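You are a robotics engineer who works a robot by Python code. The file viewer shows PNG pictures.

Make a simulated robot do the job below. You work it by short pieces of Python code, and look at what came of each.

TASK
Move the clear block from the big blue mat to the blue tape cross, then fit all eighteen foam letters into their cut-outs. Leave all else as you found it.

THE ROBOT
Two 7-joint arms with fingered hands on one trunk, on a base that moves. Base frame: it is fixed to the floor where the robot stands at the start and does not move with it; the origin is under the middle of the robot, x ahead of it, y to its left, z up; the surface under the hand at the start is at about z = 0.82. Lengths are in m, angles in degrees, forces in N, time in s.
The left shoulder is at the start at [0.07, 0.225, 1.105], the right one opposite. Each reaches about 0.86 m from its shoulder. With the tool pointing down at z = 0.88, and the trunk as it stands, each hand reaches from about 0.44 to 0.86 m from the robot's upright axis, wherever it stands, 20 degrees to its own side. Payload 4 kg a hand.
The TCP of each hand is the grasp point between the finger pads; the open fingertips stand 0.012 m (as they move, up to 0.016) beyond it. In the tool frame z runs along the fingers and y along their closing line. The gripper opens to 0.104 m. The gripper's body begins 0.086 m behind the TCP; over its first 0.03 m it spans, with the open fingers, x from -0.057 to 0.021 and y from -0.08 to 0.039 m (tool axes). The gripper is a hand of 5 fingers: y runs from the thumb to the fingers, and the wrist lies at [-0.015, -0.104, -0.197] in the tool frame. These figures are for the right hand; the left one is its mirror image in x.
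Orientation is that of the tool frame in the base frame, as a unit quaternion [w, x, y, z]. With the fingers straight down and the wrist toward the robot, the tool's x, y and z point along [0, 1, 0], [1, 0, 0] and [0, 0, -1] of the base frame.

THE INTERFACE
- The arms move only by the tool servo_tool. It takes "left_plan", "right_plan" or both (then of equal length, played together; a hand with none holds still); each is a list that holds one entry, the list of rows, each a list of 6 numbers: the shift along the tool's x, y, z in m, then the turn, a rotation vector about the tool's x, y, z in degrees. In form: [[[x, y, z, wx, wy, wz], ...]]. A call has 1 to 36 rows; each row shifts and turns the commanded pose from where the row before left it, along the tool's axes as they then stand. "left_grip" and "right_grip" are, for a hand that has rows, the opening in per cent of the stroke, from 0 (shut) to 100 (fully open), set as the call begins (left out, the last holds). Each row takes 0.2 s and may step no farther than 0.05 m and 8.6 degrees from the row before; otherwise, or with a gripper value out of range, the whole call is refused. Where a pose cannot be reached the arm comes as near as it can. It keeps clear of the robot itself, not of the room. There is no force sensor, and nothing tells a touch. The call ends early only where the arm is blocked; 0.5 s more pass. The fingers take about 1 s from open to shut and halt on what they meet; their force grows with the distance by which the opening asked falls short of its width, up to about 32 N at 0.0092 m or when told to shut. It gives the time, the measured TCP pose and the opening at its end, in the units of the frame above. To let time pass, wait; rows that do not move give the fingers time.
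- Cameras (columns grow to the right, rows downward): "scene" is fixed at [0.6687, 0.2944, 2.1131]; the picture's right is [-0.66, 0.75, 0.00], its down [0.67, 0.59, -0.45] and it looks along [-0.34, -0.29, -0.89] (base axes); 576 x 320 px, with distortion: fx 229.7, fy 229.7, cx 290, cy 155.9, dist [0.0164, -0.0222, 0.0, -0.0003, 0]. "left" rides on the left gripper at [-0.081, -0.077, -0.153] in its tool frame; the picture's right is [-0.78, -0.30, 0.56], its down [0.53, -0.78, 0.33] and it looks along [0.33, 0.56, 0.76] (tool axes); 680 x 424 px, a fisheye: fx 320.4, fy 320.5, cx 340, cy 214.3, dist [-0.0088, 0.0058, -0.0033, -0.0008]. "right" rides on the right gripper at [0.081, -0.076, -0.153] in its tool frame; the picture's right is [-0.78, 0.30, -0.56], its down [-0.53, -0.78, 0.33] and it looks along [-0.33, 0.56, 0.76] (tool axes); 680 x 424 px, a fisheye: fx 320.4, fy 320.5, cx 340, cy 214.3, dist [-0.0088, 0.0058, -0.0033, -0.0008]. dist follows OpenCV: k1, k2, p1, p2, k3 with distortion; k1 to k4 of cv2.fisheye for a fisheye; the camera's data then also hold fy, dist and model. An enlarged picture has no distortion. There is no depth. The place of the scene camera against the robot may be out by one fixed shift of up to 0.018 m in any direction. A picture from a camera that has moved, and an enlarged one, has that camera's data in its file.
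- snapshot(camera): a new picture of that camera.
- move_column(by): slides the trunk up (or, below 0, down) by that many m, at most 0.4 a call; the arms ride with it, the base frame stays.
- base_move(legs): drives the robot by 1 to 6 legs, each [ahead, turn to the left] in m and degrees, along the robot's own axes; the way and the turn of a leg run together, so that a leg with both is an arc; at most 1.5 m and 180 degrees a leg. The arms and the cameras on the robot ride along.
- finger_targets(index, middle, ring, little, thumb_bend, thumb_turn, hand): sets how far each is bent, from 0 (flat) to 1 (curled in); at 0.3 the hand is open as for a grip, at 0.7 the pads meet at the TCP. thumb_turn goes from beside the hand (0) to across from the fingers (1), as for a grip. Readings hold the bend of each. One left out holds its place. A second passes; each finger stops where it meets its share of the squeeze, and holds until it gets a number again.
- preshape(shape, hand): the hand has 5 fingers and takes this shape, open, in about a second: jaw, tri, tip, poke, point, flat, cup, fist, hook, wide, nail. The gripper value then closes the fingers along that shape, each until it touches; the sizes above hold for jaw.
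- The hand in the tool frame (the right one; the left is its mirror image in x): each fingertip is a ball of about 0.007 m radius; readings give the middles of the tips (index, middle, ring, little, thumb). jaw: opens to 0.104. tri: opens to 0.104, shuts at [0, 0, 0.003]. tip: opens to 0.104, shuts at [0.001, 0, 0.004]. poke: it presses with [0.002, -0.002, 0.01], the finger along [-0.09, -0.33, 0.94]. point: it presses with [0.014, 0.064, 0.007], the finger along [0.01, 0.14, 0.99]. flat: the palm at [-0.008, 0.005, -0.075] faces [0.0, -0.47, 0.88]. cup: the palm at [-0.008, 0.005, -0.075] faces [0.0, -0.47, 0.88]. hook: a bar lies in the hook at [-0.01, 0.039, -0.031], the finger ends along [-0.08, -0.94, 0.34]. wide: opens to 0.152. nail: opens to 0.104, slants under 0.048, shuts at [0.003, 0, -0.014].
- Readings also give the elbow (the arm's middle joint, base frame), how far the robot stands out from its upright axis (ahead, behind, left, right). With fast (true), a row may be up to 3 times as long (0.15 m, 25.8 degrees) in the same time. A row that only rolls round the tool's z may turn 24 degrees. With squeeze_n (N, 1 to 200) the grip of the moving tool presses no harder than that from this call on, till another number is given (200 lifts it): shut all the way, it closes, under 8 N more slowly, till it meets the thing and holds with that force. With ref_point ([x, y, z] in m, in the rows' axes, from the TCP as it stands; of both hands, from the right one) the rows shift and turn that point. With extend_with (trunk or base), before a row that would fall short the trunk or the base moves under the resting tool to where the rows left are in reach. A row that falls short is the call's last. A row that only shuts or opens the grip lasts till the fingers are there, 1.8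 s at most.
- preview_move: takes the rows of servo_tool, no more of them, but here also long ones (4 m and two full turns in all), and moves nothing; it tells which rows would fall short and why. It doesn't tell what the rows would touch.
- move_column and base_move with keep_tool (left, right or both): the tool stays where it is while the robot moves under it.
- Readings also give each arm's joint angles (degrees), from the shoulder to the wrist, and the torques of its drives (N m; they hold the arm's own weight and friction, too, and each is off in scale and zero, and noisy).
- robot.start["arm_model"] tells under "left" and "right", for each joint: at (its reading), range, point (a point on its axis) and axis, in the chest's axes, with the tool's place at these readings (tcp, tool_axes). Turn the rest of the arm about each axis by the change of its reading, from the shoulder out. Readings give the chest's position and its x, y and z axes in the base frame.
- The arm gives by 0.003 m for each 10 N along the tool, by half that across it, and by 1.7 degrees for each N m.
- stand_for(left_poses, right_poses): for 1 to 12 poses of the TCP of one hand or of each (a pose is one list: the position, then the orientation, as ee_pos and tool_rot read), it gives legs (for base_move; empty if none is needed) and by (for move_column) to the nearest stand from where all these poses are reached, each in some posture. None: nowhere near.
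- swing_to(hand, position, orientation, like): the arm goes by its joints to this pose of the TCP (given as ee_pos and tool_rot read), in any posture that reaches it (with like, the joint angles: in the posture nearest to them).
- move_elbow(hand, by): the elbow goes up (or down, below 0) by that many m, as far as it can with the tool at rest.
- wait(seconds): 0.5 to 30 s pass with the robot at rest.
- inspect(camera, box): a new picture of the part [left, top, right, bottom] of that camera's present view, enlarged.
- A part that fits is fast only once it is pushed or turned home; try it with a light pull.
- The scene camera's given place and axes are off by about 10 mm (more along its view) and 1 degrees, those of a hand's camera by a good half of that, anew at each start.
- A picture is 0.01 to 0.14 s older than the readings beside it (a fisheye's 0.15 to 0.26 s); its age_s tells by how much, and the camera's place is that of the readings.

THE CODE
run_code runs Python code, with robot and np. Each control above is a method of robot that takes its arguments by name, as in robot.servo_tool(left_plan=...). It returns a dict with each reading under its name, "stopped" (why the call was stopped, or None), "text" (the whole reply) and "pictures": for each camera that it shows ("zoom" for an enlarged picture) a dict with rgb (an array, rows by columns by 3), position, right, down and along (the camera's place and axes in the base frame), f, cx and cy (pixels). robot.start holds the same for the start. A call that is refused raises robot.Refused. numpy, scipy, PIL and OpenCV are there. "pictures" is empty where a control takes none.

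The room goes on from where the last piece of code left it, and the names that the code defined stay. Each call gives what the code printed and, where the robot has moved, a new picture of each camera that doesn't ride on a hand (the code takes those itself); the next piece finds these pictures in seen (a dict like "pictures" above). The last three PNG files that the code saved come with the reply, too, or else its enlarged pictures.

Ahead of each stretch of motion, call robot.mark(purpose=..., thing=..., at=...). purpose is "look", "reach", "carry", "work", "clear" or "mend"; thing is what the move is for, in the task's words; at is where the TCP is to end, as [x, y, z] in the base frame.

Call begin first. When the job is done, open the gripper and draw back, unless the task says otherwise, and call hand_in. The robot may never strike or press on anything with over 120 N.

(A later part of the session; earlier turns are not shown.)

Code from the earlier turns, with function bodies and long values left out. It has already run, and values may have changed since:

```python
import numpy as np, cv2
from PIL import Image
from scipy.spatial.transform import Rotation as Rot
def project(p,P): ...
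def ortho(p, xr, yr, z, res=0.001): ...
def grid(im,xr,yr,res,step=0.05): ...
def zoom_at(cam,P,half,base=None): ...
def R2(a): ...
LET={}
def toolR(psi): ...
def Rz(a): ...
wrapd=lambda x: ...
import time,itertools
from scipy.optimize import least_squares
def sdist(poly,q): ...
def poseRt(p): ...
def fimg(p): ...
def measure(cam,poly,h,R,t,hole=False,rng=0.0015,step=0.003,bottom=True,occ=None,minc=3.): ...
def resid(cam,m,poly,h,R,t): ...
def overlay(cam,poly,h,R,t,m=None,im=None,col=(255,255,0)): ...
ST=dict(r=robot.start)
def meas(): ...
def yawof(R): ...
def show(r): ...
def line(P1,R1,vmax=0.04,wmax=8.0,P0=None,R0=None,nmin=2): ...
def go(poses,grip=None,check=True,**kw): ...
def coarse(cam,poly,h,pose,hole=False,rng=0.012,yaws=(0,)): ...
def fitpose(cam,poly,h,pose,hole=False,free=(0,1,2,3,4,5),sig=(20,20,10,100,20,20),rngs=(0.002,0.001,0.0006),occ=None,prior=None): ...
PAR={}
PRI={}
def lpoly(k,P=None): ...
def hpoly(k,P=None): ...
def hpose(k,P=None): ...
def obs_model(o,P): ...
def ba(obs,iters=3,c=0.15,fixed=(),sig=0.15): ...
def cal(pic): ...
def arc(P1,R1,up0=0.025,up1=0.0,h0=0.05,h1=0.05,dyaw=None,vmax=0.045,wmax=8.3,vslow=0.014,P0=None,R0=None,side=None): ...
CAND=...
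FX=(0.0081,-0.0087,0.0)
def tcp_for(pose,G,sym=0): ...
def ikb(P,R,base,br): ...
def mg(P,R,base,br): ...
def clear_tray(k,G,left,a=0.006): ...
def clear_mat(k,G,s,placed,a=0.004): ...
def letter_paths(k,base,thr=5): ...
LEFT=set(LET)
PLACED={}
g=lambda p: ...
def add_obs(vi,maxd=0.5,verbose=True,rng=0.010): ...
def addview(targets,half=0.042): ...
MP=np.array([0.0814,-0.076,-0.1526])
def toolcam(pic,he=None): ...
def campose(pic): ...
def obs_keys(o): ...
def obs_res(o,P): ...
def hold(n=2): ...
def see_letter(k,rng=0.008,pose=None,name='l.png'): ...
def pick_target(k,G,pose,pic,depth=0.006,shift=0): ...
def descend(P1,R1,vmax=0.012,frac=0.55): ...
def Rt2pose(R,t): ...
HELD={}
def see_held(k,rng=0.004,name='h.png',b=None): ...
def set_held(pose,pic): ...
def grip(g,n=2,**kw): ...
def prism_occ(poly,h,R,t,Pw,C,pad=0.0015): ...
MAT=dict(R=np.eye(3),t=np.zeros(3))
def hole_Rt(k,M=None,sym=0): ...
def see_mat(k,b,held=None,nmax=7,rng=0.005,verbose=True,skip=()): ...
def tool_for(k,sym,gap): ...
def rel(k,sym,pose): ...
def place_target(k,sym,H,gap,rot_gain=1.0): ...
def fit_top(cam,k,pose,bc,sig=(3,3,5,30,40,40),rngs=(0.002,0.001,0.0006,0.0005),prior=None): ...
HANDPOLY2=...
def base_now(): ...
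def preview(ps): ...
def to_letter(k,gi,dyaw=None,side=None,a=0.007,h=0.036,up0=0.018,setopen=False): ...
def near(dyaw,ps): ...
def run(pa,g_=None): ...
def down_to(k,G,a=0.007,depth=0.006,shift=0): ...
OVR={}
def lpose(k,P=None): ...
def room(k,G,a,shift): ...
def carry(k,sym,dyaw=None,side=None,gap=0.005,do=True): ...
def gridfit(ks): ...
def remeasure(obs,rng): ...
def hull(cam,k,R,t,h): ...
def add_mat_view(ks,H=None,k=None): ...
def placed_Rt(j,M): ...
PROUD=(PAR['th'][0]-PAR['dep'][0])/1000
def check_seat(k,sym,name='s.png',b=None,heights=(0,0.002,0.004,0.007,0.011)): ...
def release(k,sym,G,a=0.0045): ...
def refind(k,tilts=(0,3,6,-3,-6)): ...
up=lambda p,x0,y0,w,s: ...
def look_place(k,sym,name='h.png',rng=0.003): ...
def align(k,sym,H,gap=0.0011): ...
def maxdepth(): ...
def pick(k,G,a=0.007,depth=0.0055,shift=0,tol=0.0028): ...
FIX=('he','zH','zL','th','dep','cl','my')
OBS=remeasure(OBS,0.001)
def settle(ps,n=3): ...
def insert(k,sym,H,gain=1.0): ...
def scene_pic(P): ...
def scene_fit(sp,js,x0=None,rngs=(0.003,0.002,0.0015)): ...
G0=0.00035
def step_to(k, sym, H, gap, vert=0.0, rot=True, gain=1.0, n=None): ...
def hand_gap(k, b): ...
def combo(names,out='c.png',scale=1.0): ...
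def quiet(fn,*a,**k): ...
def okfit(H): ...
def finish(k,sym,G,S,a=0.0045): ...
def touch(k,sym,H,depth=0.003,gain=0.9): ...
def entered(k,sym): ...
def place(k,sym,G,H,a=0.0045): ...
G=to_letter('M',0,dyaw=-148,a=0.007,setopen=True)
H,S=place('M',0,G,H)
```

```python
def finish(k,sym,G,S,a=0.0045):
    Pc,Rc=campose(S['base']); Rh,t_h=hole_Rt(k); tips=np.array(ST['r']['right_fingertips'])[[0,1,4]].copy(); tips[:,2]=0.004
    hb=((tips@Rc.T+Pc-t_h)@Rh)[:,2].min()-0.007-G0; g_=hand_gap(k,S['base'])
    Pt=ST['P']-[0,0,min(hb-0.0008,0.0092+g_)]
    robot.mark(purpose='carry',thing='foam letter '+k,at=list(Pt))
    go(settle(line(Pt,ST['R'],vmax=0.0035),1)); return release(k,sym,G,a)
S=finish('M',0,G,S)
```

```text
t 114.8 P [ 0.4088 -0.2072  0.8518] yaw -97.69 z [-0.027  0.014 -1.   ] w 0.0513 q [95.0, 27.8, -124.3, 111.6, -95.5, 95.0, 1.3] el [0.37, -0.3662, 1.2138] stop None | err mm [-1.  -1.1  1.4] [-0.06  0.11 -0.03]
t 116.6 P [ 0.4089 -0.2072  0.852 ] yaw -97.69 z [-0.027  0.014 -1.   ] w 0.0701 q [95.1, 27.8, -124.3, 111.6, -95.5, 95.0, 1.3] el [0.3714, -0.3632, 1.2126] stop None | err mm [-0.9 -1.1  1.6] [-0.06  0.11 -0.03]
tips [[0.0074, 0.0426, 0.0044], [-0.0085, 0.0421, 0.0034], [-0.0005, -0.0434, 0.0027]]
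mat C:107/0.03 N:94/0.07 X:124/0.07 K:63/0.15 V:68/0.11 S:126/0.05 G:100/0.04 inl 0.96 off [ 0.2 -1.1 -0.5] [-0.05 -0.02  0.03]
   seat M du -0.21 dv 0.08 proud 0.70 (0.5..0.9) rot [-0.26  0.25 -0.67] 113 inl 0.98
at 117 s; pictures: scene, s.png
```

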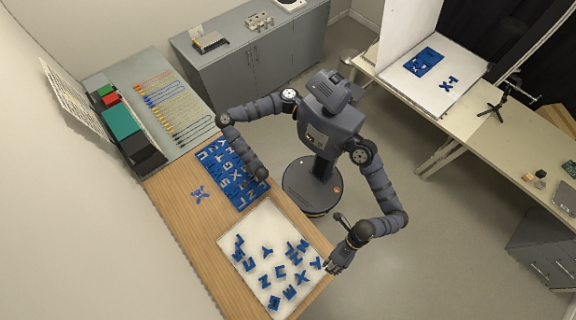

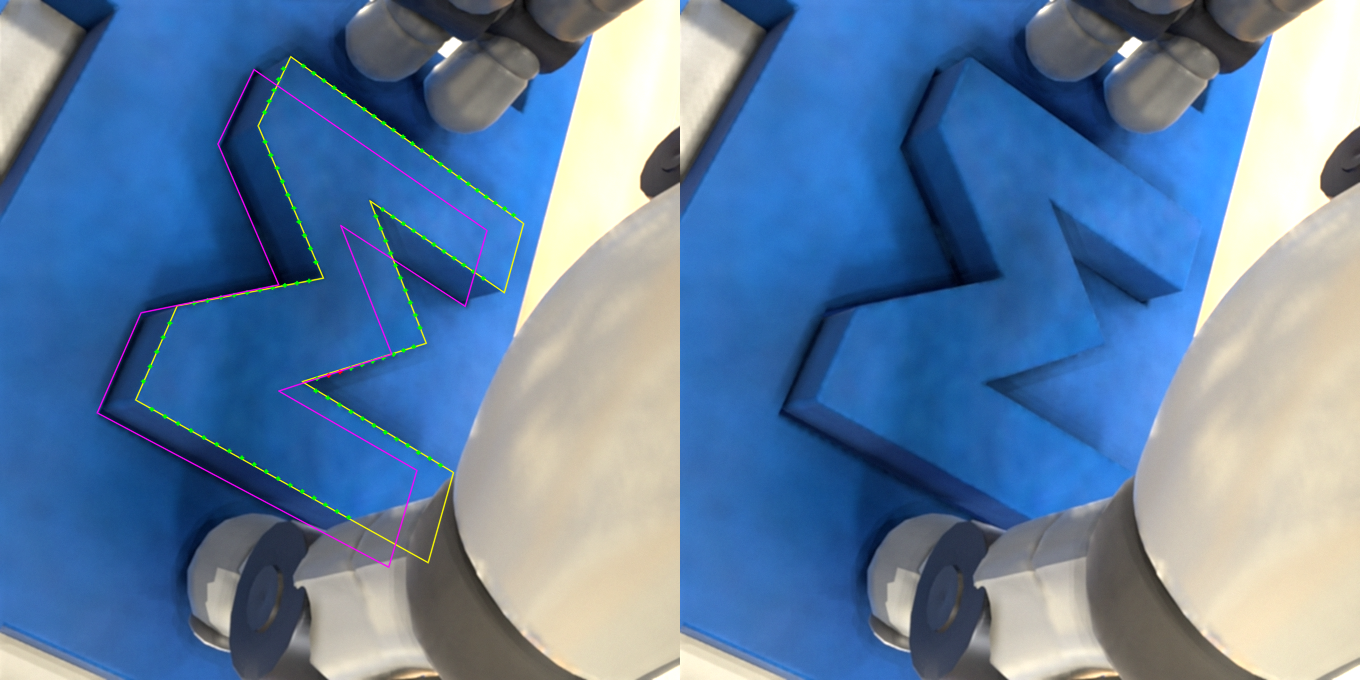

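```python
CAND['E']+=[(180,0,0)]; CAND['C']+=[(180,-10,0)]
def grasp_geom(k,c):
    g=np.radians(c[0]); ey=np.array([np.cos(g),np.sin(g)]); ex=np.array([-ey[1],ey[0]]); o=np.array(c[1:])/1000; poly=lpoly(k); ys=[]
    for fx,sg in zip(FX,(1,1,-1)):
        y=sg*np.arange(0.06,-0.04,-0.0001); d=sdist(poly,o+fx*ex+y[:,None]*ey); ys.append(y[np.argmax(d<0.007)])
    yf=max(ys[:2]); mid=(np.mean(ys[:2])+ys[2])/2
    return dict(g=g,c=o+mid*ey,w=np.mean(ys[:2])-ys[2]-0.014,wmax=2*max(yf-mid,mid-ys[2])-0.014,ex=ex,ey=ey,ys=np.array(ys)-mid,cand=c)
GG={k:[grasp_geom(k,c) for c in CAND[k]] for k in CAND}
print([round(G_['w']*1000,1) for G_ in GG['E']+GG['C']])
for k in 'SZNHX':
    p=lpoly(k); e=np.concatenate([np.linspace(-p[i],-p[(i+1)%len(p)],6) for i in range(len(p))]); print(k,'free when turned half round',round(-sdist(hpoly(k),e).max()*1000,2))
for k in sorted(LEFT):
    print(k,[(G_['cand'][0],[(j,round(float(c)*1000)) for c,j in clear_tray(k,G_,LEFT,0.005) if c<0.001][:3]) for G_ in GG[k]])
t=time.time(); KS='JGZUSECYXHLTN'
print('base                     ',' '.join('%7s'%k for k in KS))
TAB={}
for base in [(0.06,0.11,40,1.26),(0.08,0.2,30,1.26),(0.04,0.16,40,1.26),(0.1,0.2,25,1.26),(0.06,0.16,35,1.24),(0.08,0.23,25,1.26),(0.03,0.12,50,1.24),(0.06,0.2,40,1.26),(0.1,0.24,20,1.26),(0.05,0.05,40,1.24),(0.02,0.0,30,1.204)]:
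    TAB[base]={k:letter_paths(k,base) for k in KS}
    f=lambda o,br:max([x[0] for x in o if x[1]==br]+[-9])
    print('%-25s'%str(base),' '.join('%3d/%-3d'%(f(o,1),f(o,-1)) for o in TAB[base].values()))
print(time.time()-t)
```

```text
[np.float64(50.3), np.float64(50.3), np.float64(42.4), np.float64(50.6), np.float64(50.5), np.float64(14.1)]
S free when turned half round 0.41
Z free when turned half round 0.49
N free when turned half round 0.27
H free when turned half round 0.54
X free when turned half round 0.47
C [(90, []), (270, []), (180, [])]
E [(90, [('X', -5), ('X', 0), ('G', 0)]), (270, [('X', -1)]), (180, [])]
G [(90, [('rim', -13), ('rim', -9)]), (270, [('rim', -10), ('rim', -6)]), (180, []), (0, [])]
H [(0, [('L', -9), ('L', -4)]), (180, [('L', -10), ('L', -5)])]
J [(180, []), (0, [])]
L [(0, [('H', -9), ('H', -4)]), (180, [('H', -8), ('H', -3)]), (90, []), (270, [])]
N [(0, [('rim', -11), ('H', -7), ('rim', -6)]), (180, [('rim', -10), ('H', -8), ('rim', -6)])]
S [(90, [('rim', -9), ('rim', -4)]), (270, [('rim', -10), ('rim', -5)])]
T [(90, []), (270, []), (0, []), (180, [])]
U [(0, []), (180, [])]
X [(0, []), (180, []), (90, []), (270, [])]
Y [(270, [])]
Z [(90, []), (270, [])]
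base                            J       G       Z       U       S       E       C       Y       X       H       L       T       N
(0.06, 0.11, 40, 1.26)     12/17    8/22   22/25   -9/-9   16/22   13/13    7/20   14/-9   15/20    8/11   17/24   20/20   22/22 
(0.08, 0.2, 30, 1.26)      14/17    8/28   24/26   -9/-9   15/28   12/17    9/20   10/-9   17/27    7/17   21/25   25/25   21/21 
(0.04, 0.16, 40, 1.26)     16/18   12/19   24/29   -9/-9   21/30   13/15    9/18   12/-9   15/19    7/18   22/27   27/27   20/20 
(0.1, 0.2, 25, 1.26)       11/17    3/26   22/30   -9/-9   11/26   14/14   10/20   11/-9   17/25    9/15   26/24   23/23   23/23 
(0.06, 0.16, 35, 1.24)     16/17    7/25   23/28   -9/-9   16/25   11/13    5/19   16/-9   14/24    6/14   16/25   23/23   20/20 
(0.08, 0.23, 25, 1.26)     16/18    9/21   13/13   -9/-9   19/33   14/21   12/21   -9/-9   17/21    7/20   24/28   18/18   23/23 
(0.03, 0.12, 50, 1.24)     17/16   17/25   19/22   -9/-9   24/26   18/14   14/15    5/-9   18/20    9/15   17/22   24/24   19/16 
(0.06, 0.2, 40, 1.26)      15/16   12/20   -9/-9   12/-9   20/31   14/18   10/16   -9/-9   13/18    6/18   23/23   25/25   18/17 
(0.1, 0.24, 20, 1.26)      11/18    7/20   16/16   -9/-9   17/32   14/20   13/23   -9/-9   18/20    7/19   24/27   28/28   24/24 
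(0.05, 0.05, 40, 1.24)      8/8     8/20   18/19   -9/-9   11/21   13/13    2/18   16/-9    8/17    8/7    24/24   23/25   19/20 
(0.02, 0.0, 30, 1.204)      2/5    -9/-9   11/14   -9/17   15/21   -9/-9    2/27   14/-4    4/14   12/12   28/34    5/5    16/20 
64.11003732681274
at 117 s; pictures: none, as the robot has not moved
```

```python
import copy
PS=copy.deepcopy(PAR); PRS=dict(PRI)
sym_obs=[o for o in OBS if o['k'] in 'SZNHX']
for k in 'SZNHX': PRI['hs',k]=(PRI['hs',k][0],np.full(len(PRI['hs',k][0]),0.8))
for i in range(2): sym_obs=remeasure(sym_obs,0.0008); ba(sym_obs,3,c=0.15,fixed=FIX+('vw','Hp'))
def asym(p):
    e=np.concatenate([np.linspace(p[i],p[(i+1)%len(p)],7)[1:-1] for i in range(len(p))])
    s=least_squares(lambda x:sdist(p,-(e@R2(x[2]/1000).T)+x[:2]/1000)*1000,np.zeros(3)); return np.round([np.abs(s.fun).max(),s.fun.std()],2)
def fitin(k,sg):
    p=lpoly(k)*sg; e=np.concatenate([np.linspace(p[i],p[(i+1)%len(p)],7)[1:-1] for i in range(len(p))])
    s=least_squares(lambda x:(sdist(hpoly(k),e@R2(x[2]/1000).T+x[:2]/1000)*1000+0.82),np.zeros(3)); return np.round([s.fun.max(),s.fun.std()],2)
for k in 'SZNHX': print(k,'letter',asym(lpoly(k)),'hole',asym(hpoly(k)),'as is',fitin(k,1),'turned',fitin(k,-1))
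for k in PS: PAR[k][:]=PS[k]
PRI.update(PRS)
print('base                     ',' '.join('%7s'%k for k in KS))
for base in [(0.06,0.16,35,1.204),(0.07,0.14,32,1.204),(0.08,0.17,30,1.204),(0.1,0.18,25,1.204),(0.06,0.12,38,1.204),(0.08,0.14,35,1.204),(0.1,0.17,30,1.204),(0.1,0.17,30,1.27),(0.08,0.17,30,1.27),(0.08,0.14,35,1.27)]:
    TAB[base]={k:letter_paths(k,base) for k in KS}
    print('%-25s'%str(base),' '.join('%3d/%-3d'%(f(o,1),f(o,-1)) for o in TAB[base].values()))
```

```text
n 2725 med 0.035 inl 0.982 step 0.02
n 2730 med 0.034 inl 0.982 step 0.04
S letter [0.33 0.16] hole [0.1  0.04] as is [0.21 0.09] turned [0.31 0.11]
Z letter [0.18 0.09] hole [0.17 0.07] as is [0.42 0.13] turned [0.25 0.12]
N letter [0.06 0.03] hole [0.42 0.18] as is [0.5  0.16] turned [0.5  0.16]
H letter [0.14 0.06] hole [0.21 0.11] as is [0.15 0.08] turned [0.14 0.08]
X letter [0.15 0.09] hole [0.32 0.19] as is [0.17 0.11] turned [0.24 0.17]
base                            J       G       Z       U       S       E       C       Y       X       H       L       T       N
(0.06, 0.16, 35, 1.204)    17/15    8/20   23/23   -9/-9   16/23    9/10    3/16   18/-9   12/19    2/11   11/22   21/21   19/19 
(0.07, 0.14, 32, 1.204)    12/13    5/19   19/23   -9/-9   11/19   10/10    2/18   13/-9   14/16    5/8    12/22   23/23   20/20 
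(0.08, 0.17, 30, 1.204)    13/16    5/20   21/24   12/-9   12/21    9/9     3/17   13/-9   13/19    6/9    11/21   19/19   20/20 
(0.1, 0.18, 25, 1.204)      9/14    4/19   20/24   13/-9   12/20    9/9     3/16    8/-9   13/18    6/8    13/20   24/24   19/19 
(0.06, 0.12, 38, 1.204)    12/12    7/18   19/21   11/-9   15/18   10/10    2/16   17/-9   13/16    5/7     8/21   21/21   19/19 
(0.08, 0.14, 35, 1.204)    12/12    6/19   18/21   13/-9   13/21    8/8    -1/14   14/-9   12/15    5/6     9/18   21/21   19/17 
(0.1, 0.17, 30, 1.204)     12/14   14/21   19/22   14/-9   15/21    9/9    -2/15   11/-9   13/16    6/6     8/23   23/23   18/17 
(0.1, 0.17, 30, 1.27)       9/18    4/23   22/27   15/-9   18/23   12/12    8/19   13/-9   17/22    9/12   22/22   21/21   22/22 
(0.08, 0.17, 30, 1.27)     11/17    5/26   23/30   -9/-9   13/26   14/14   10/21   14/-9   18/25    9/15   29/26   24/24   23/23 
(0.08, 0.14, 35, 1.27)     10/19    6/23   21/26   -9/-9   13/23   13/12    6/20   16/-9   17/21    8/12   19/23   21/21   22/22
at 117 s; pictures: none, as the robot has not moved
```

```python
for k in 'SZNHX':
    p=lpoly(k); hp=hpoly(k); n=len(p); c=p.mean(0); q=np.roll(p,n//2,0); ps=(p-q)/2+c
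    # turn the evened shape back onto the old one
    PAR['sh',k][:]=((ps-LET[k]['poly'])*1000).ravel(); PAR['hs',k][:]=0; print(k,np.round(c*1000,2),np.abs(ps-p).max().round(5))
xr_,yr_=(-1.2,1.1),(-1.0,1.6); sb=robot.snapshot(camera='scene')['pictures']['scene']
Image.fromarray(np.hstack([grid(ortho(sb,xr_,yr_,z,0.0036)[0],xr_,yr_,0.0036,0.2) for z in (0.8,0.0)])).save('plan.png')
GU=GG['U'][0]; xy,ps=tcp_for(lpose('U'),GU); xy2,ps2=tcp_for(hpose('U'),GU)
for cz in (1.24,1.26):
  for bx,by,bh in [(0.1,0.165,30),(0.11,0.165,30),(0.09,0.165,30),(0.1,0.15,30),(0.1,0.18,30),(0.1,0.165,28),(0.1,0.165,32),(0.11,0.16,31)]:
    b_=(bx,by,bh,cz); o1=ikb([*xy,0.845],toolR(ps),b_,1); o2=ikb([*xy2,0.848],toolR(ps2),b_,1)
    print(b_,[None if o is None else (round(o[1].max()),round(o[0][0,3])) for o in (o1,o2)],[max([x[0] for x in letter_paths(k,b_)]+[-9]) for k in 'UEH'])
```

```text
S [-0.05  0.08] 0.00013
Z [ 0.   -0.06] 9e-05
N [0.03 0.15] 0.00015
H [ 0.1  -0.01] 6e-05
X [-0.14  0.04] 0.00018
(0.1, 0.165, 30, 1.24) [(18, 33), (17, 74)] [15, 10, 9]
(0.11, 0.165, 30, 1.24) [(24, 39), (16, 75)] [15, 11, 7]
(0.09, 0.165, 30, 1.24) [(8, 23), (18, 72)] [14, 11, 10]
(0.1, 0.15, 30, 1.24) [(15, 30), (16, 78)] [15, 10, 7]
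(0.1, 0.18, 30, 1.24) [(19, 34), (16, 70)] [16, 11, 10]
(0.1, 0.165, 28, 1.24) [(12, 27), (17, 75)] [14, 12, 9]
(0.1, 0.165, 32, 1.24) [(22, 37), (16, 73)] [16, 10, 8]
(0.11, 0.16, 31, 1.24) [(26, 41), (16, 76)] [15, 11, 7]
(0.1, 0.165, 30, 1.26) [(11, 26), (17, 71)] [15, 13, 11]
(0.11, 0.165, 30, 1.26) [(20, 35), (16, 73)] [16, 12, 9]
(0.09, 0.165, 30, 1.26) [None, (18, 70)] [-9, 13, 12]
(0.1, 0.15, 30, 1.26) [(9, 24), (18, 75)] [15, 13, 9]
(0.1, 0.18, 30, 1.26) [(13, 28), (18, 67)] [16, 12, 12]
(0.1, 0.165, 28, 1.26) [(3, 18), (19, 72)] [14, 12, 11]
(0.1, 0.165, 32, 1.26) [(17, 32), (17, 70)] [16, 11, 10]
(0.11, 0.16, 31, 1.26) [(21, 36), (16, 74)] [15, 11, 9]
at 117 s; pictures: plan.png
```

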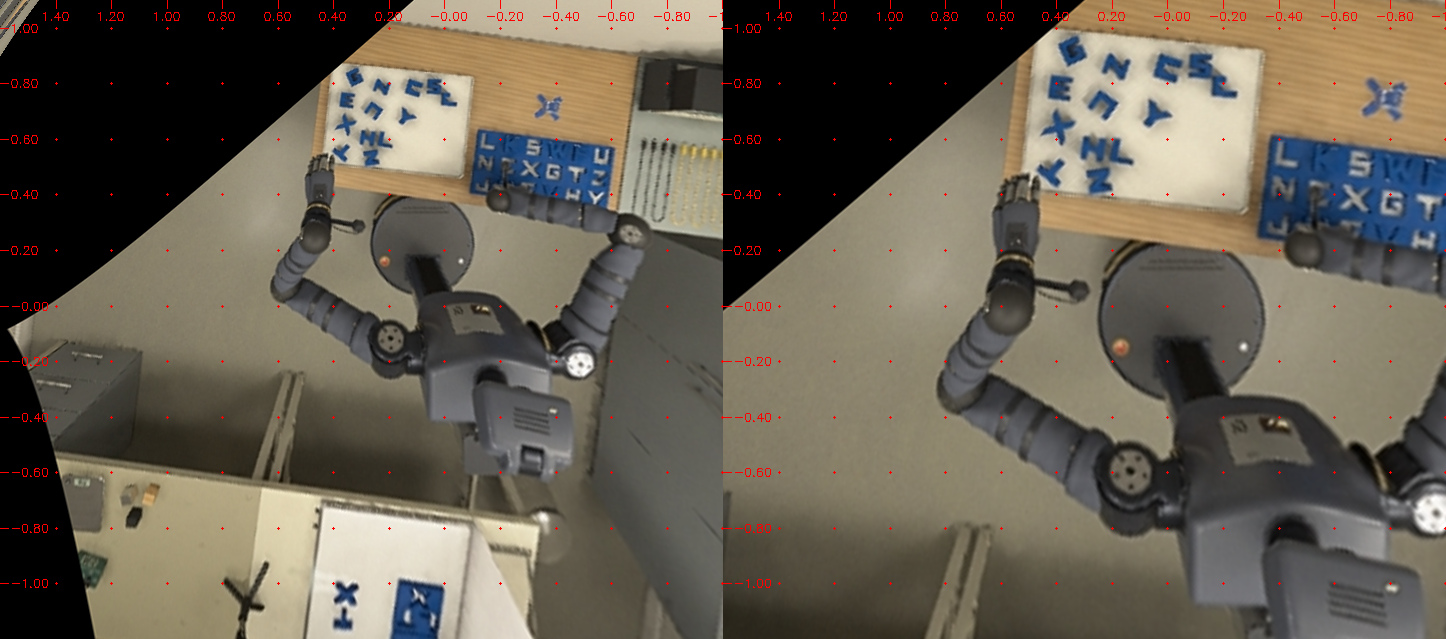

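```python
robot.mark(purpose='clear',thing='foam letter M',at=list(ST['P']+[0,0,0.056]))
r=robot.move_column(by=0.056); ST['r']=r; ST['P']=ST['P']+[0,0,0.056]; show(r)
# a view of the mat from here, for the seated letters' places
Bm=robot.snapshot(camera='right')['pictures']['right']
x0,y0,h0=r['robot x, y, heading']; Pb,Rb=ST['P'].copy(),ST['R'].copy()
robot.mark(purpose='reach',thing='foam letter U',at=[0.56,0.2,0.908])
r=robot.base_move(legs=[[0,57.5],[0.201,0],[0,-26.6]]); ST['r']=r
x1,y1,h1=r['robot x, y, heading']; D=Rz(np.radians(h1-h0)); ST['P']=D@(Pb-[x0,y0,0])+[x1,y1,0]; ST['R']=D@Rb; show(r); print(r['text'])
b=robot.snapshot(camera='right')['pictures']['right']
im=b['rgb'].copy()
for j in LEFT: overlay(cal(b),lpoly(j),0,*poseRt(lpose(j)),im=im)
Image.fromarray(im).resize((1360,848)).save('r.png')
```

```text
t 117.9 P [ 0.4096 -0.2056  0.9068] yaw -97.69 z [-0.027  0.014 -1.   ] w 0.0701 q [95.1, 27.7, -124.4, 111.5, -95.5, 94.9, 1.3] el [0.3688, -0.3662, 1.2713] stop None | err mm [-0.2  0.5  0.4] [-0.06  0.11 -0.03]
t 123.5 P [0.5637 0.2004 0.9077] yaw -66.83 z [-0.031 -0.    -1.   ] w 0.0701 q [95.1, 27.8, -124.4, 111.6, -95.4, 95.0, 1.2] el [0.6099, 0.0468, 1.2724] stop None | err mm [1.9 4.9 1.3] [ 0.    0.07 -0.07]
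time: 123.5
left_ee_pos: [0.3246, 0.7487, 1.1369]
left_tool_rot: [0.001, 0.494, 0.87, 0.0]
left_width: 0.1037
left_shape: jaw
left_bend: [0.3, 0.3, 0.3, 0.3, 0.3, 0.97]
left_fingertips: [[-0.0056, 0.0577, 0.0026], [0.0113, 0.0594, 0.0047], [0.0284, 0.0603, -0.0006], [0.0427, 0.0569, -0.0187], [-0.0006, -0.0595, 0.0025]]
left_joint angles: [33.0, 61.0, -0.6, 117.7, 62.0, -99.0, 24.6]
left_joint torques: [9.68, 7.62, 6.05, 1.53, -0.33, 0.84, 0.03]
left_elbow: [-0.008, 0.6971, 1.1305]
right_ee_pos: [0.5637, 0.2004, 0.9077]
right_tool_rot: [-0.003, 0.98, 0.201, -0.015]
right_width: 0.0701
right_shape: tri
right_bend: [0.43, 0.43, 0.95, 0.96, 0.44, 0.99]
right_fingertips: [[0.0074, 0.0426, 0.0044], [-0.0085, 0.0421, 0.0034], [-0.0247, -0.0075, -0.056], [-0.0372, -0.0078, -0.0619], [-0.0005, -0.0434, 0.0027]]
right_joint angles: [95.1, 27.8, -124.4, 111.6, -95.4, 95.0, 1.2]
right_joint torques: [13.0, -1.23, 4.72, 0.78, 0.2, 0.82, 0.01]
right_elbow: [0.6099, 0.0468, 1.2724]
trunk travel left (down, up): [-0.75, 0.19]
robot x, y, heading: [0.1047, 0.1618, 31.0]
stands out: [0.561, 0.27, 0.593, 0.438]
chest position: [0.1063, 0.1687, 1.2545]
chest axes: [[0.8577, 0.5142, -0.0002], [-0.5142, 0.8577, -0.0009], [-0.0003, 0.0009, 1.0]]
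at 124 s; pictures: scene, r.png
```

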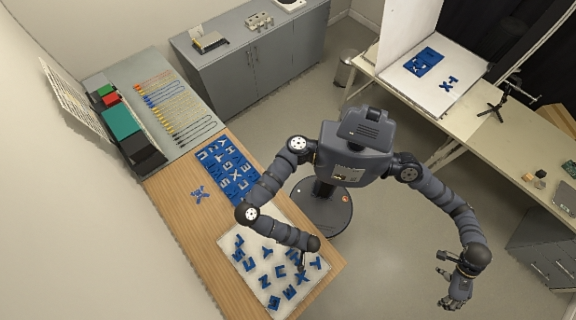

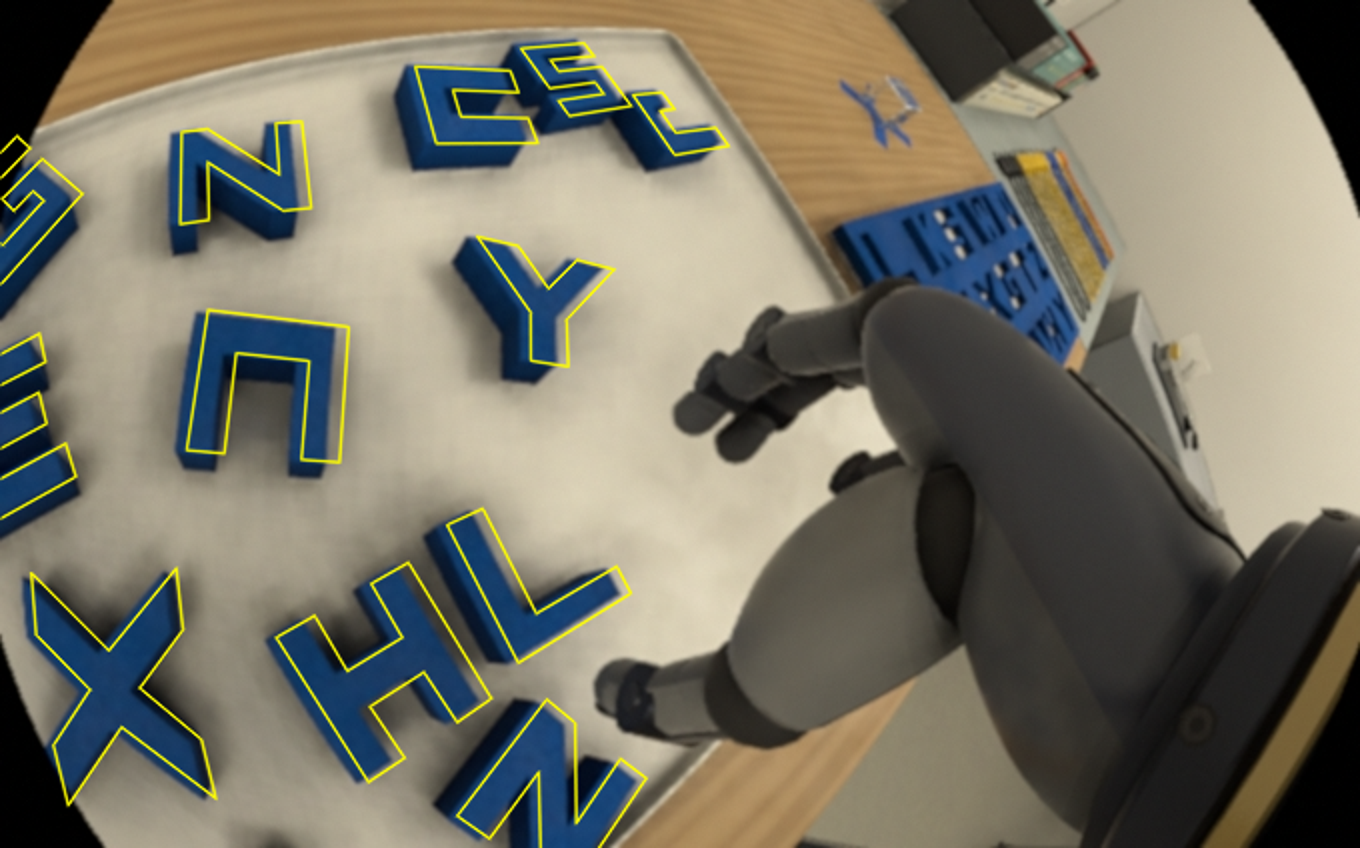

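```python
ST['P']=meas()[0]
v=addview({('L',j):lpose(j)[:3]+[0,0.004,-0.008] for j in LEFT},half=0.048); PRI['vw',v['vi']]=(np.zeros(6),np.array([5,5,3,8,8,12.]))
new=add_obs(v['vi'],rng=0.010); OBS=OBS+new
for k in 'SZNHX': PRI['sh',k]=(PAR['sh',k].copy(),np.full(len(PAR['sh',k]),0.15))
ba(OBS,3,c=0.4,fixed=FIX); OBS=remeasure(OBS,0.0009); C=ba(OBS,3,c=0.15,fixed=FIX); print(PAR['vw',v['vi']].round(1))
def base_now():
    r=ST['r']; return (*r['chest position'][:2],r['robot x, y, heading'][2],r['chest position'][2])
for k in sorted(LEFT): print(k,letter_paths(k,base_now())[:6])
```

```text
13 L H 0.3 85 1.0 [1.3 3.4 0.1 3.  0.1 4. ]
13 L Z 0.3 82 0.99 [ 1.6  4.3  0.2  5.6 -4.9 -0.9]
13 L S 0.29 113 1.0 [  3.5   4.    0.4 -10.3   3.3  -2.6]
13 L Y 0.3 77 1.0 [ 2.   3.3 -0.4  4.7  1.8 -0.9]
13 L L 0.3 80 1.0 [ 1.4  3.2 -0.5  4.3  1.6  0.1]
13 L C 0.3 89 1.0 [ 1.5  3.9 -0.1  4.4 -2.8 -3.6]
13 L N 0.29 99 1.0 [ 1.5  3.2  0.7  7.8 -1.8 -2.8]
13 L J 0.29 87 1.0 [ 2.3  4.   0.5  5.7  1.6 -1.9]
13 L U 0.3 107 1.0 [ 1.7  4.4  0.6  6.   3.6 -3.4]
n 10746 med 0.041 inl 0.979 step 0.47
n 10738 med 0.038 inl 0.976 step 0.44
[-1.5 -3.5 -0.3  1.3  0.  -3.9]
C [(16, -1, 2, 0, -36, 119, 0.06), (7, 1, 1, 0, 54, 119, 0.12), (7, 1, 1, 0, 54, 119, 0.06), (7, 1, 1, 0, 54, 119, 0), (7, -1, 1, 0, 54, 119, 0.12), (7, -1, 1, 0, 54, 119, 0.06)]
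E [(11, 1, 2, 0, 82, 0, 0.12), (11, 1, 2, 0, 82, 0, 0), (11, -1, 2, 0, 82, 0, 0.12), (11, -1, 2, 0, 82, 0, 0), (10, 1, 2, 0, 82, 0, 0.06), (10, -1, 2, 0, 82, 0, 0.06)]
G [(20, -1, 0, 0, 24, -32, 0.06), (11, -1, 3, 0, -66, -32, 0.12), (10, -1, 0, 0, 24, -32, 0), (8, -1, 3, 0, -66, -32, 0.06), (7, 1, 3, 0, -66, -32, 0.12), (7, 1, 3, 0, -66, -32, 0.06)]
H [(9, -1, 1, 180, 82, -180, 0.12), (6, 1, 1, 0, 82, 0, 0.12), (6, 1, 1, 0, 82, 0, 0.06), (5, 1, 1, 0, 82, 0, 0), (5, 1, 0, 180, -98, -180, 0.12), (5, -1, 1, 0, 82, 0, 0)]
J [(16, -1, 0, 0, -4, 87, 0.12), (16, -1, 0, 0, -4, 87, 0.06), (12, -1, 0, 0, -4, 87, 0), (10, 1, 0, 0, -4, 87, 0)]
L [(19, -1, 1, 0, 78, 4, 0), (16, 1, 3, 0, 168, 4, 0.06), (16, -1, 3, 0, 168, 4, 0.06), (15, 1, 3, 0, 168, 4, 0), (15, 1, 1, 0, 78, 4, 0.12), (15, 1, 1, 0, 78, 4, 0.06)]
N [(19, 1, 0, 180, -171, -106, 0), (19, -1, 0, 180, -171, -106, 0), (9, -1, 1, 0, 9, 74, 0.12), (6, 1, 1, 180, 9, -106, 0.12), (5, -1, 1, 180, 9, -106, 0.12), (4, 1, 1, 180, 9, -106, 0.06)]
S [(20, -1, 0, 0, -3, -5, 0), (19, -1, 0, 180, -3, -185, 0.12), (18, -1, 1, 180, 177, -185, 0), (17, 1, 1, 180, 177, -185, 0), (17, 1, 1, 0, 177, -5, 0), (15, -1, 0, 180, -3, -185, 0.06)]
T [(28, 1, 0, 0, 139, -147, 0.12), (28, -1, 0, 0, 139, -147, 0.12), (18, 1, 0, 0, 139, -147, 0.06), (18, -1, 0, 0, 139, -147, 0.06), (8, 1, 3, 0, -131, -147, 0.12), (8, 1, 0, 0, 139, -147, 0)]
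U [(15, 1, 0, 0, 162, 100, 0), (-99, -1, 0, 0, 162, 100, 0.12), (-99, -1, 0, 0, 162, 100, 0.06), (-99, -1, 0, 0, 162, 100, 0)]
X [(19, -1, 2, 0, 60, -67, 0.12), (15, 1, 1, 0, 150, -67, 0.12), (15, -1, 0, 180, -30, 113, 0.12), (14, 1, 1, 0, 150, -67, 0.06), (14, 1, 1, 0, 150, -67, 0), (14, -1, 1, 0, 150, -67, 0)]
Y [(12, 1, 0, 0, 142, 30, 0.12), (12, 1, 0, 0, 142, 30, 0.06), (12, 1, 0, 0, 142, 30, 0), (-99, -1, 0, 0, 142, 30, 0.12), (-99, -1, 0, 0, 142, 30, 0.06), (-99, -1, 0, 0, 142, 30, 0)]
Z [(24, -1, 1, 180, 71, -78, 0), (18, 1, 1, 180, 71, -78, 0), (10, -1, 0, 0, -109, 102, 0.12), (7, 1, 1, 0, 71, 102, 0), (5, 1, 0, 180, -109, -78, 0), (5, -1, 0, 180, -109, -78, 0)]
at 124 s; pictures: 779_zoom.png, 780_zoom.png, 781_zoom.png
```

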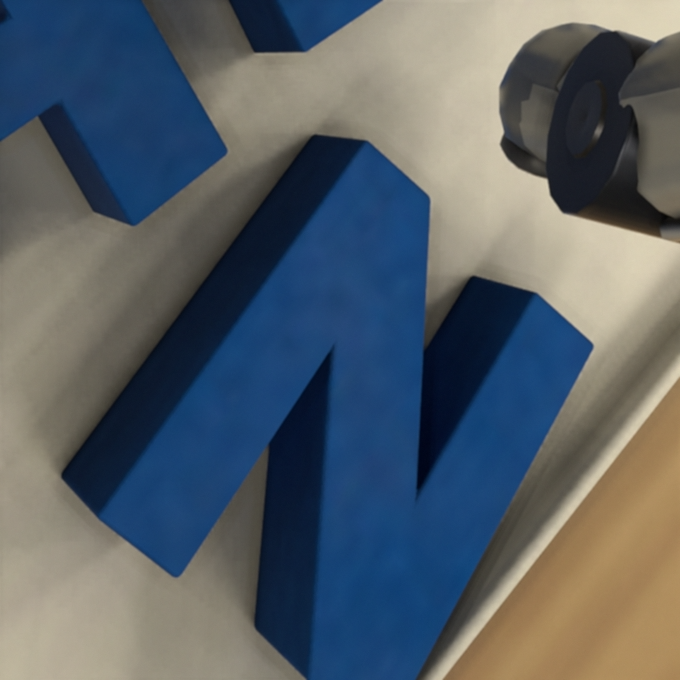

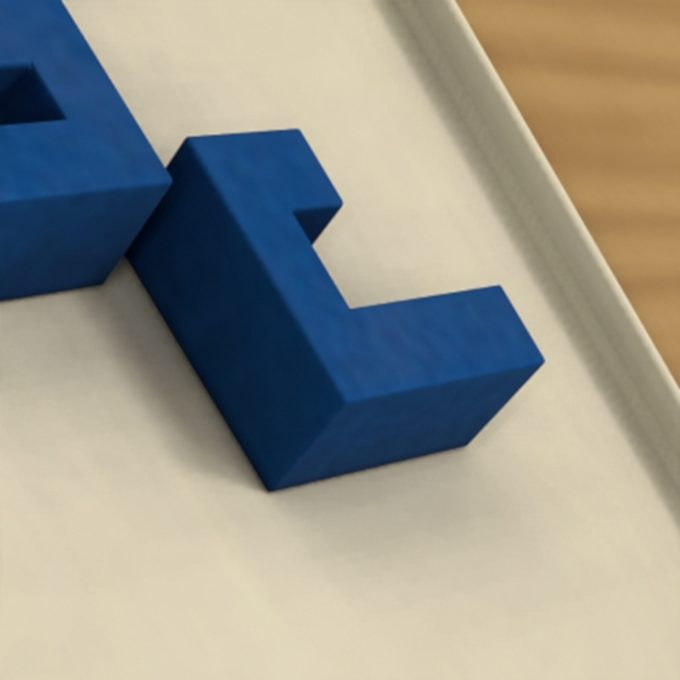

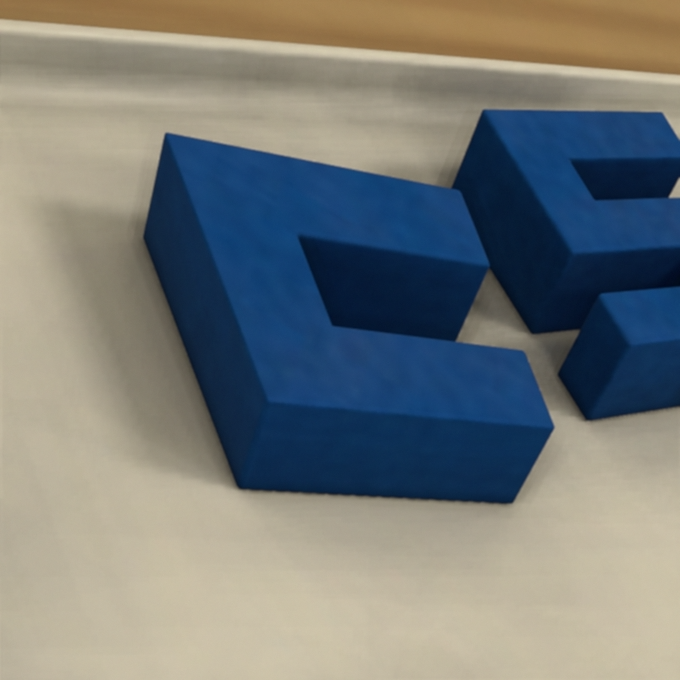

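```python
oS=[o for o in new if o['k']=='S'][0]; OBS=[o for o in OBS if o is not oS]
ba([o for o in OBS if o['k']=='S'],3,c=0.15,fixed=FIX+('vw',))
cam,poly,h,pose=obs_model(oS,PAR); p2,m,rr=fitpose(cam,poly,h,pose,free=(0,1,3),rngs=(0.003,0.001,0.0006)); OVR['S']=p2; print(np.round((p2-pose)*1000,1))
def sub(pa,n):
    idx=np.unique(np.round(np.linspace(0,len(pa)-1,min(n,len(pa))+1)[1:]).astype(int)); return [pa[i] for i in idx]
def fullpath(k,gi,sym,d1,d2,bul1,bul2):
    G=GG[k][gi]; xy,ps=tcp_for(lpose(k),G); xy2,ps2=tcp_for(hpose(k),G,sym)
    a=arc(np.r_[xy,0.881],toolR(ps),up0=0.018,h0=0.04,h1=0.04,dyaw=np.radians(d1),side=[bul1,-0.2*bul1,0])
    b=arc(np.r_[xy2,0.865],toolR(ps2),up0=0.025,up1=0.012,h0=0.03,h1=0.04,dyaw=np.radians(d2),P0=np.r_[xy,0.845],R0=toolR(ps),side=[bul2,-0.2*bul2,0])
    return a,[(np.r_[xy,0.845],toolR(ps))],b,[(np.r_[xy2,0.85],toolR(ps2))]
def dp_from(poses,q0):
    base=base_now(); br=np.sign(q0[5]); prev=np.array([q0]); best=np.array([99.])
    for P,R in poses:
        o=ikb(P,R,base,br)
        if o is None: return -99
        Q,m,_=o; ok=np.abs(Q[:,None]-prev[None]).max(-1)<32; best=np.minimum(m,np.where(ok,best[None],-99).max(1)); prev=Q
    return best.max()
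def options_now(ks,thr=3):
    out=[]; y0=yawof(ST['R']); q0=ST['r']['right_joint angles']; base=base_now(); br=np.sign(q0[5])
    for k in ks:
        for gi,G in enumerate(GG[k]):
            xy,ps=tcp_for(lpose(k),G)
            if mg([*xy,0.845],toolR(ps),base,br)<thr: continue
            if min([c for c,j in clear_tray(k,G,LEFT,0.005) if j!='rim']+[1])<-0.001: continue
            for s in ([0,180] if k in 'SZNHX' else [0]):
                xy2,ps2=tcp_for(hpose(k),G,s)
                if mg([*xy2,0.85],toolR(ps2),base,br)<thr: continue
                e1=wrapd(np.degrees(ps-y0)); e2=wrapd(np.degrees(ps2-ps))
                for d1 in [e1]+([e1-360*np.sign(e1)] if abs(e1)>130 else []):
                    for d2 in [e2]+([e2-360*np.sign(e2)] if abs(e2)>140 else []):
                        for b1,b2 in ((0,0),(0.06,0.06),(0.12,0.12)):
                            a,a2,b,b2_=fullpath(k,gi,s,d1,d2,b1,b2); m=dp_from(a+a2+b+b2_,q0)
                            if m<thr: continue
                            t=preview(sub(a,16)+a2+sub(b,18)+b2_); ok='every row' in t
                            print(k,gi,'g',G['cand'][0],'sym',s,'d1',round(d1),'d2',round(d2),'bul',b1,'m',round(m),'OK' if ok else t[29:130])
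                            if ok: out.append((k,gi,s,d1,d2,b1,m))
                            if ok and m>9: break
    return out
t=time.time(); O=options_now(sorted(LEFT)); print(time.time()-t)
```

```text
n 850 med 0.034 inl 0.998 step 0.01
[  1.2  -0.2   0.  -18.4   0.    0. ]
E 2 g 180 sym 0 d1 -211 d2 0 bul 0 m 11 OK
G 3 g 0 sym 0 d1 1 d2 -32 bul 0.06 m 3 OK
G 3 g 0 sym 0 d1 1 d2 -32 bul 0.12 m 3 OK
L 2 g 90 sym 0 d1 55 d2 4 bul 0.12 m 8 OK
L 3 g 270 sym 0 d1 -125 d2 4 bul 0 m 15 OK
S 0 g 90 sym 180 d1 63 d2 -184 bul 0 m 5 OK
S 0 g 90 sym 180 d1 63 d2 -184 bul 0.06 m 7 OK
S 0 g 90 sym 180 d1 63 d2 -184 bul 0.12 m 7 OK
S 1 g 270 sym 0 d1 -117 d2 -4 bul 0 m 6 OK
S 1 g 270 sym 0 d1 -117 d2 -4 bul 0.06 m 4 OK
S 1 g 270 sym 180 d1 -117 d2 -184 bul 0 m 16 OK
T 0 g 90 sym 0 d1 -154 d2 -147 bul 0 m 9 OK
T 0 g 90 sym 0 d1 -154 d2 -147 bul 0.06 m 19 OK
T 2 g 0 sym 0 d1 116 d2 -147 bul 0.12 m 3 OK
T 3 g 180 sym 0 d1 -64 d2 -147 bul 0 m 5 OK
T 3 g 180 sym 0 d1 -64 d2 -147 bul 0.06 m 7 OK
T 3 g 180 sym 0 d1 -64 d2 -147 bul 0.12 m 7 OK
U 0 g 0 sym 0 d1 -131 d2 100 bul 0.06 m 5 OK
X 0 g 0 sym 0 d1 36 d2 -67 bul 0.12 m 3 OK
X 1 g 180 sym 0 d1 -144 d2 -67 bul 0 m 14 OK
Z 0 g 90 sym 180 d1 -43 d2 -78 bul 0.06 m 4 OK
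Z 0 g 90 sym 180 d1 -43 d2 -78 bul 0.12 m 7 OK
Z 1 g 270 sym 0 d1 -223 d2 102 bul 0.06 m 6 OK
Z 1 g 270 sym 180 d1 -223 d2 -78 bul 0 m 19 row 20, 21, 22, 23, 24, 25 (row 20: joint 3, 7 at its end (1 is at the shoulder); short by 0.034 m an
Z 1 g 270 sym 180 d1 -223 d2 -78 bul 0.06 m 18 OK
12.566236972808838
at 124 s; pictures: scene
```

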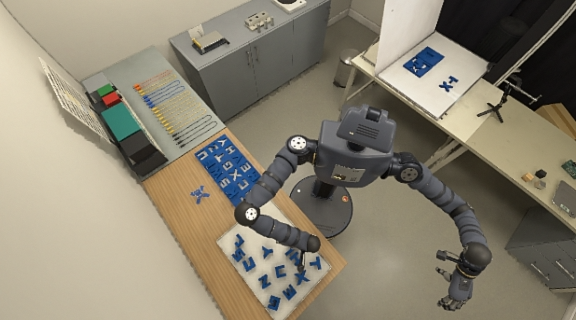

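```python
def margins(poses,br=1): 
    return [round(mg(P,R,base_now(),br)) for P,R in poses]
for gi,d1,d2 in ((3,1,-32),(2,-179,-32)):
    a,a2,b,b2_=fullpath('G',gi,0,d1,d2,0.06,0.06); print(margins(a+a2),margins(b+b2_))
    o=ikb(*a2[0],base_now(),1); print(None if o is None else o[0][o[1].argmax()].round())
    o=ikb(*b2_[0],base_now(),1); print(None if o is None else o[0][o[1].argmax()].round())
print(room('G',GG['G'][3],0.007,0),clear_mat('G',GG['G'][3],0,PLACED)[:2]); print(np.round(lpoly('G')*1000,1))
```

```text
[20, 20, 21, 21, 21, 23, 24, 24, 22, 13] [18, 26, 24, 24, 24, 22, 23, 21, 19, 18, 18, 16, 13, 15, 21, 21, 22, 24, 24, 22, 21]
[  79.   -0. -134.   28.  -86.   83.  -50.]
[ 63.  25. 126. 114. 139.  46. 151.]
[20, 20, 20, 20, 20, 19, 18, 17, 16, 15, 14, 13, 9, -99, -99, -99, -99, -99, -99, -99, -99, -99, 9, 14, -3] [9, 24, 37, 46, 54, 56, 57, 57, 56, 44, 34, 29, 24, 25, 29, 32, 36, 35, 32, 34, 36]
[  75.   13. -147.   12.    8.   71.   75.]
[132.  82. 107.  67.  50.  79.  -0.]
[(5.4, 'G'), (7.8, 'rim'), (17.5, 'E'), (23.3, 'Z')] [(np.float64(0.024004998080589715), 'V'), (np.float64(0.04668674980801179), 'W')]
[[-23.7 -25.3]
 [ 23.6 -25.4]
 [ 23.7   3.9]
 [  1.7   3.9]
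 [  1.6  -5.5]
 [ 11.9  -5.5]
 [ 12.  -13.5]
 [-10.4 -13.5]
 [-10.4  13.7]
 [ 23.7  13.7]
 [ 23.7  25.2]
 [-23.6  25.3]]
at 124 s; pictures: none, as the robot has not moved
```

```python
a,a2,b,b2_=fullpath('G',3,0,1,-32,0.06,0.06); o=ikb(*b2_[0],base_now(),1); s_=o[0][:,2]<0; i=np.where(s_,o[1],-99).argmax(); print(o[0][i].round(),o[1][i])
def fingers_occ(bc):
    P,R=campose(dict(bc,position=bc['position'])) if False else (None,None)
def handmask(b):
    Pc,Rc=campose(b); bc=cal(b); tips=np.array(ST['r']['right_fingertips']); th_=np.linspace(0,2*np.pi,12,endpoint=False); cir=lambda c,r:c+r*np.c_[np.cos(th_),np.sin(th_)]
    u=[project(bc,Pc+Rc@tips[i]) for i in (0,1,4)]; hl=lambda p:cv2.convexHull(np.vstack(p).astype(np.float32))[:,0].astype(float)
    return [hl([cir(u[0],16),cir(u[1],16),cir(u[0]+[8,-22],14),[(372,160),(440,132),(470,140),(470,235),(415,240)]]),hl([cir(u[2],21),cir(u[2]+[4,18],20),[(375,300),(395,370)]]),HANDPOLY2]
_see_mat_src=None
def see_mat(k,b,held=None,nmax=8,rng=0.005,verbose=True,skip=()):
    bc=cal(b); th=PAR['th'][0]/1000; dep=PAR['dep'][0]/1000; M=dict(MAT); c0=hole_Rt(k)[1]; items=[]; HM=handmask(b)
    for j in sorted(LET,key=lambda j:np.linalg.norm(hpose(j)[:2]-hpose(k)[:2])+0.03*(j in PLACED)):
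        if j in skip: continue
        R,t=hole_Rt(j); uv=project(bc,t)
        if not(25<uv[0]<600 and 10<uv[1]<420 and np.hypot(uv[0]-340,uv[1]-214)<305) or np.linalg.norm(t-c0)>0.26: continue
        if min(sdist(p,uv) for p in HM)<-12 and j!=k: continue
        p=zoom_at('right',t,0.046,b); fimg(p); items.append(dict(j=j,cam=cal(p),pic=p))
        if len(items)>=nmax: break
    def model(it,M):
        j=it['j']
        if j in PLACED: return (lpoly(j),th-dep,*placed_Rt(j,M))
        return (hpoly(j),dep,*hole_Rt(j,M))
    def occ_for(j,M):
        def occ(Pw,C):
            uv=project(bc,Pw); o=np.min([sdist(p,uv) for p in HM],0)<0
            if held is not None: o|=prism_occ(lpoly(k),th,*poseRt(held),Pw,C,pad=0.0009)
            for i in PLACED:
                if i!=j and np.linalg.norm(hpose(i)[:2]-hpose(j)[:2])<0.12: o|=prism_occ(lpoly(i),th-dep,*placed_Rt(i,M),Pw,C)
            return o
        return occ
    sh=[]
    for it in items:
        if it['j']==k: continue
        poly,h,R,t=model(it,M); p0=Rt2pose(R,t); p1,s=coarse(it['cam'],poly,h if it['j'] not in PLACED else 1e-4,p0,it['j'] not in PLACED,rng=rng); sh.append((s,*(p1-p0)[:3]))
    if sh:
        sh=np.array(sorted(sh,reverse=True)); M['t']=M['t']+np.median(sh[:3,1:],axis=0)
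    M0=dict(M)
    def Mx(x): Rv=Rot.from_rotvec(x[3:]/1000).as_matrix(); return dict(R=Rv@M0['R'],t=Rv@(M0['t']-c0)+c0+x[:3]/1000)
    x=np.zeros(6)
    for rg in (0.0025,0.0012,0.0006,0.0005):
        M=Mx(x)
        for it in items: it['m']=measure(it['cam'],*model(it,M),hole=it['j'] not in PLACED,rng=rg,occ=occ_for(it['j'],M),bottom=it['j'] not in PLACED,minc=3 if it['j'] not in PLACED else 2)
        use=[it for it in items if it['m'] is not None]
        def f(x):
            M=Mx(x); return np.concatenate([resid(it['cam'],it['m'],*model(it,M))*(0.7 if it['j'] in PLACED else 1) for it in use]+[0.3*x/[10,10,5,8,8,20]])
        x=least_squares(f,x,loss='cauchy',f_scale=max(0.12,rg*150)).x
    M=Mx(x); rr=f(x)[:-6]; MAT.update(M); d=hole_Rt(k)[1]-hpose(k)[:3]
    if verbose: print('mat',' '.join('%s:%d/%.2f'%(it['j'].lower() if it['j'] in PLACED else it['j'],len(it['m']['t']),np.median(np.abs(resid(it['cam'],it['m'],*model(it,M))))) for it in use),'inl %.2f'%(np.abs(rr)<0.25).mean(),'off',np.round(d*1000,1),np.degrees(Rot.from_matrix(M['R']).as_rotvec()).round(2))
    nh=sum(len(it['m']['t']) for it in use if it['j'] not in PLACED)
    if nh>150:   # enough open cut-outs seen: refresh the seated letters' places
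        for it in use:
            j=it['j']
            if j in PLACED and len(it['m']['t'])>35 and np.linalg.norm(hpose(j)[:2]-hpose(k)[:2])<0.18: SEEN.setdefault(j,[]).append((it['cam'],it['m'],hole_Rt(j))); refit_placed(j)
    return items,(np.abs(rr)<0.25).mean(),len(rr)
SEEN={}
def refit_placed(j):
    R,t=PLACED[j]; a=np.arctan2(R[1,0],R[0,0]); obs=SEEN[j][-8:]
    def f(x): return np.concatenate([resid(c,m,lpoly(j),0.01,Rh@Rz(x[2]/1000),Rh@np.array([x[0]/1000,x[1]/1000,PROUD+0.0002+x[3]/1000])+th_) for c,m,(Rh,th_) in obs]+[[x[3]*3]])
    x=least_squares(f,[t[0]*1000,t[1]*1000,a*1000,0],loss='cauchy',f_scale=0.15).x; PLACED[j]=(Rz(x[2]/1000),np.array([x[0]/1000,x[1]/1000,PROUD+0.0002+x[3]/1000]))
def normalise(j,campos=None):
    R,t=PLACED[j]; Rh,th_=hole_Rt(j); c=Rh.T@(campos-th_); d=t-c; t=t+d/d[2]*(PROUD+0.0002-t[2]); PLACED[j]=(Rz(np.arctan2(R[1,0],R[0,0])),t)
for j,psi in dict(F=-8.6,V=176,K=83.4,W=-98.6,M=-97.7).items():
    G_=GG[j][0]; xy,_=tcp_for(hpose(j),G_); MAT.update(R=np.eye(3),t=np.zeros(3)); normalise(j,np.r_[xy,0.851]+toolR(np.radians(psi))@MP); print(j,np.round(PLACED[j][1]*1000,2))
_release=release
def release(k,sym,G,a=0.0045):
    S=_release(k,sym,G,a); S['seated']=abs(S['proud'])<0.0013 and np.abs(S['rv'][:2]).max()<1.2
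    if S['seated']: normalise(k,cal(S['pic'])['position'])
    print('   SEATED' if S['seated'] else '   NOT SEATED'); return S
def entered(k,sym):
    S=check_seat(k,sym,name='s0.png',heights=(0.007,0.0085,0.010,0.0115)); PLACED.pop(k); S['g']=hand_gap(k,S['base'])
    S['in']=S['top'].max()<0.0116 and S['proud']<0.0105 and S['g']<-0.0019 and np.abs(S['rv'][:2]).max()<2.6; print('   hand gap %.2f'%(S['g']*1000),'in' if S['in'] else 'NOT IN'); return S
ST['matoff']=[0.001,0.0,-0.0003]
bul=lambda x:[x,-0.2*x,0]
G=to_letter('G',3,a=0.007)
H=pick('G',G,a=0.007,depth=0.0062)
```

```text
[ 94.  46. 132. 114. 160.  27. 101.] 3.9087797316380204
F [ 0.07 -0.11 10.04]
V [-0.18  0.52 10.04]
K [-0.62 -0.16 10.04]
W [ 0.09  0.77 10.04]
M [ 0.04 -0.18 10.04]
room on tray [('rim', np.float64(7.8)), ('rim', np.float64(11.3)), ('E', np.float64(17.5))]
12 rows
t 126.0 P [0.7845 0.3152 0.8823] yaw -65.65 z [ 0.002 -0.002 -1.   ] w 0.0701 q [82.6, 5.1, -121.3, 36.7, -97.3, 89.1, -47.8] el [0.5683, 0.1678, 1.2013] stop None | err mm [-0.1 -0.4  0.9] [-0.09 -0.14  0.06]
letter G score 0.29 120 inl 0.97 vs model [ 2.6  4.1 -0.9  0.6  0.3 -3.7]
move [  2.8   3.6 -36.2] dyaw 0.02
t 127.7 P [0.7865 0.3192 0.8447] yaw -65.65 z [ 0.002 -0.002 -1.   ] w 0.06 q [75.9, -0.9, -121.6, 22.3, -97.8, 85.8, -53.2] el [0.5434, 0.1954, 1.1638] stop None | err mm [-0.8  0.  -0.5] [-0.09 -0.14  0.04]
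letter G score 0.29 128 inl 0.91 vs model [ 0.6  0.3  1.4  1.  -0.1 -1.4]
move [ 0.7 -0.8  0.3] dyaw 0.03
t 130.3 P [0.7865 0.319  0.845 ] yaw -65.65 z [ 0.002 -0.002 -1.   ] w 0.0437 q [75.9, -0.9, -121.6, 22.4, -97.8, 85.8, -53.2] el [0.5434, 0.1954, 1.1638] stop None | err mm [-0.8 -0.2 -0.2] [-0.09 -0.14  0.04]
tips [[0.009, 0.0279, 0.0038], [-0.0082, 0.0288, 0.0041], [0.0002, -0.0303, 0.0021]]
held G score 0.27 114 inl 0.91 shift mm [-0.77  2.28  0.2 ] deg [ 0.58  0.67 -0.72] t [11.1 -1.4 -2.9]
at 130 s; pictures: scene, l.png, l2.png, h.png
```

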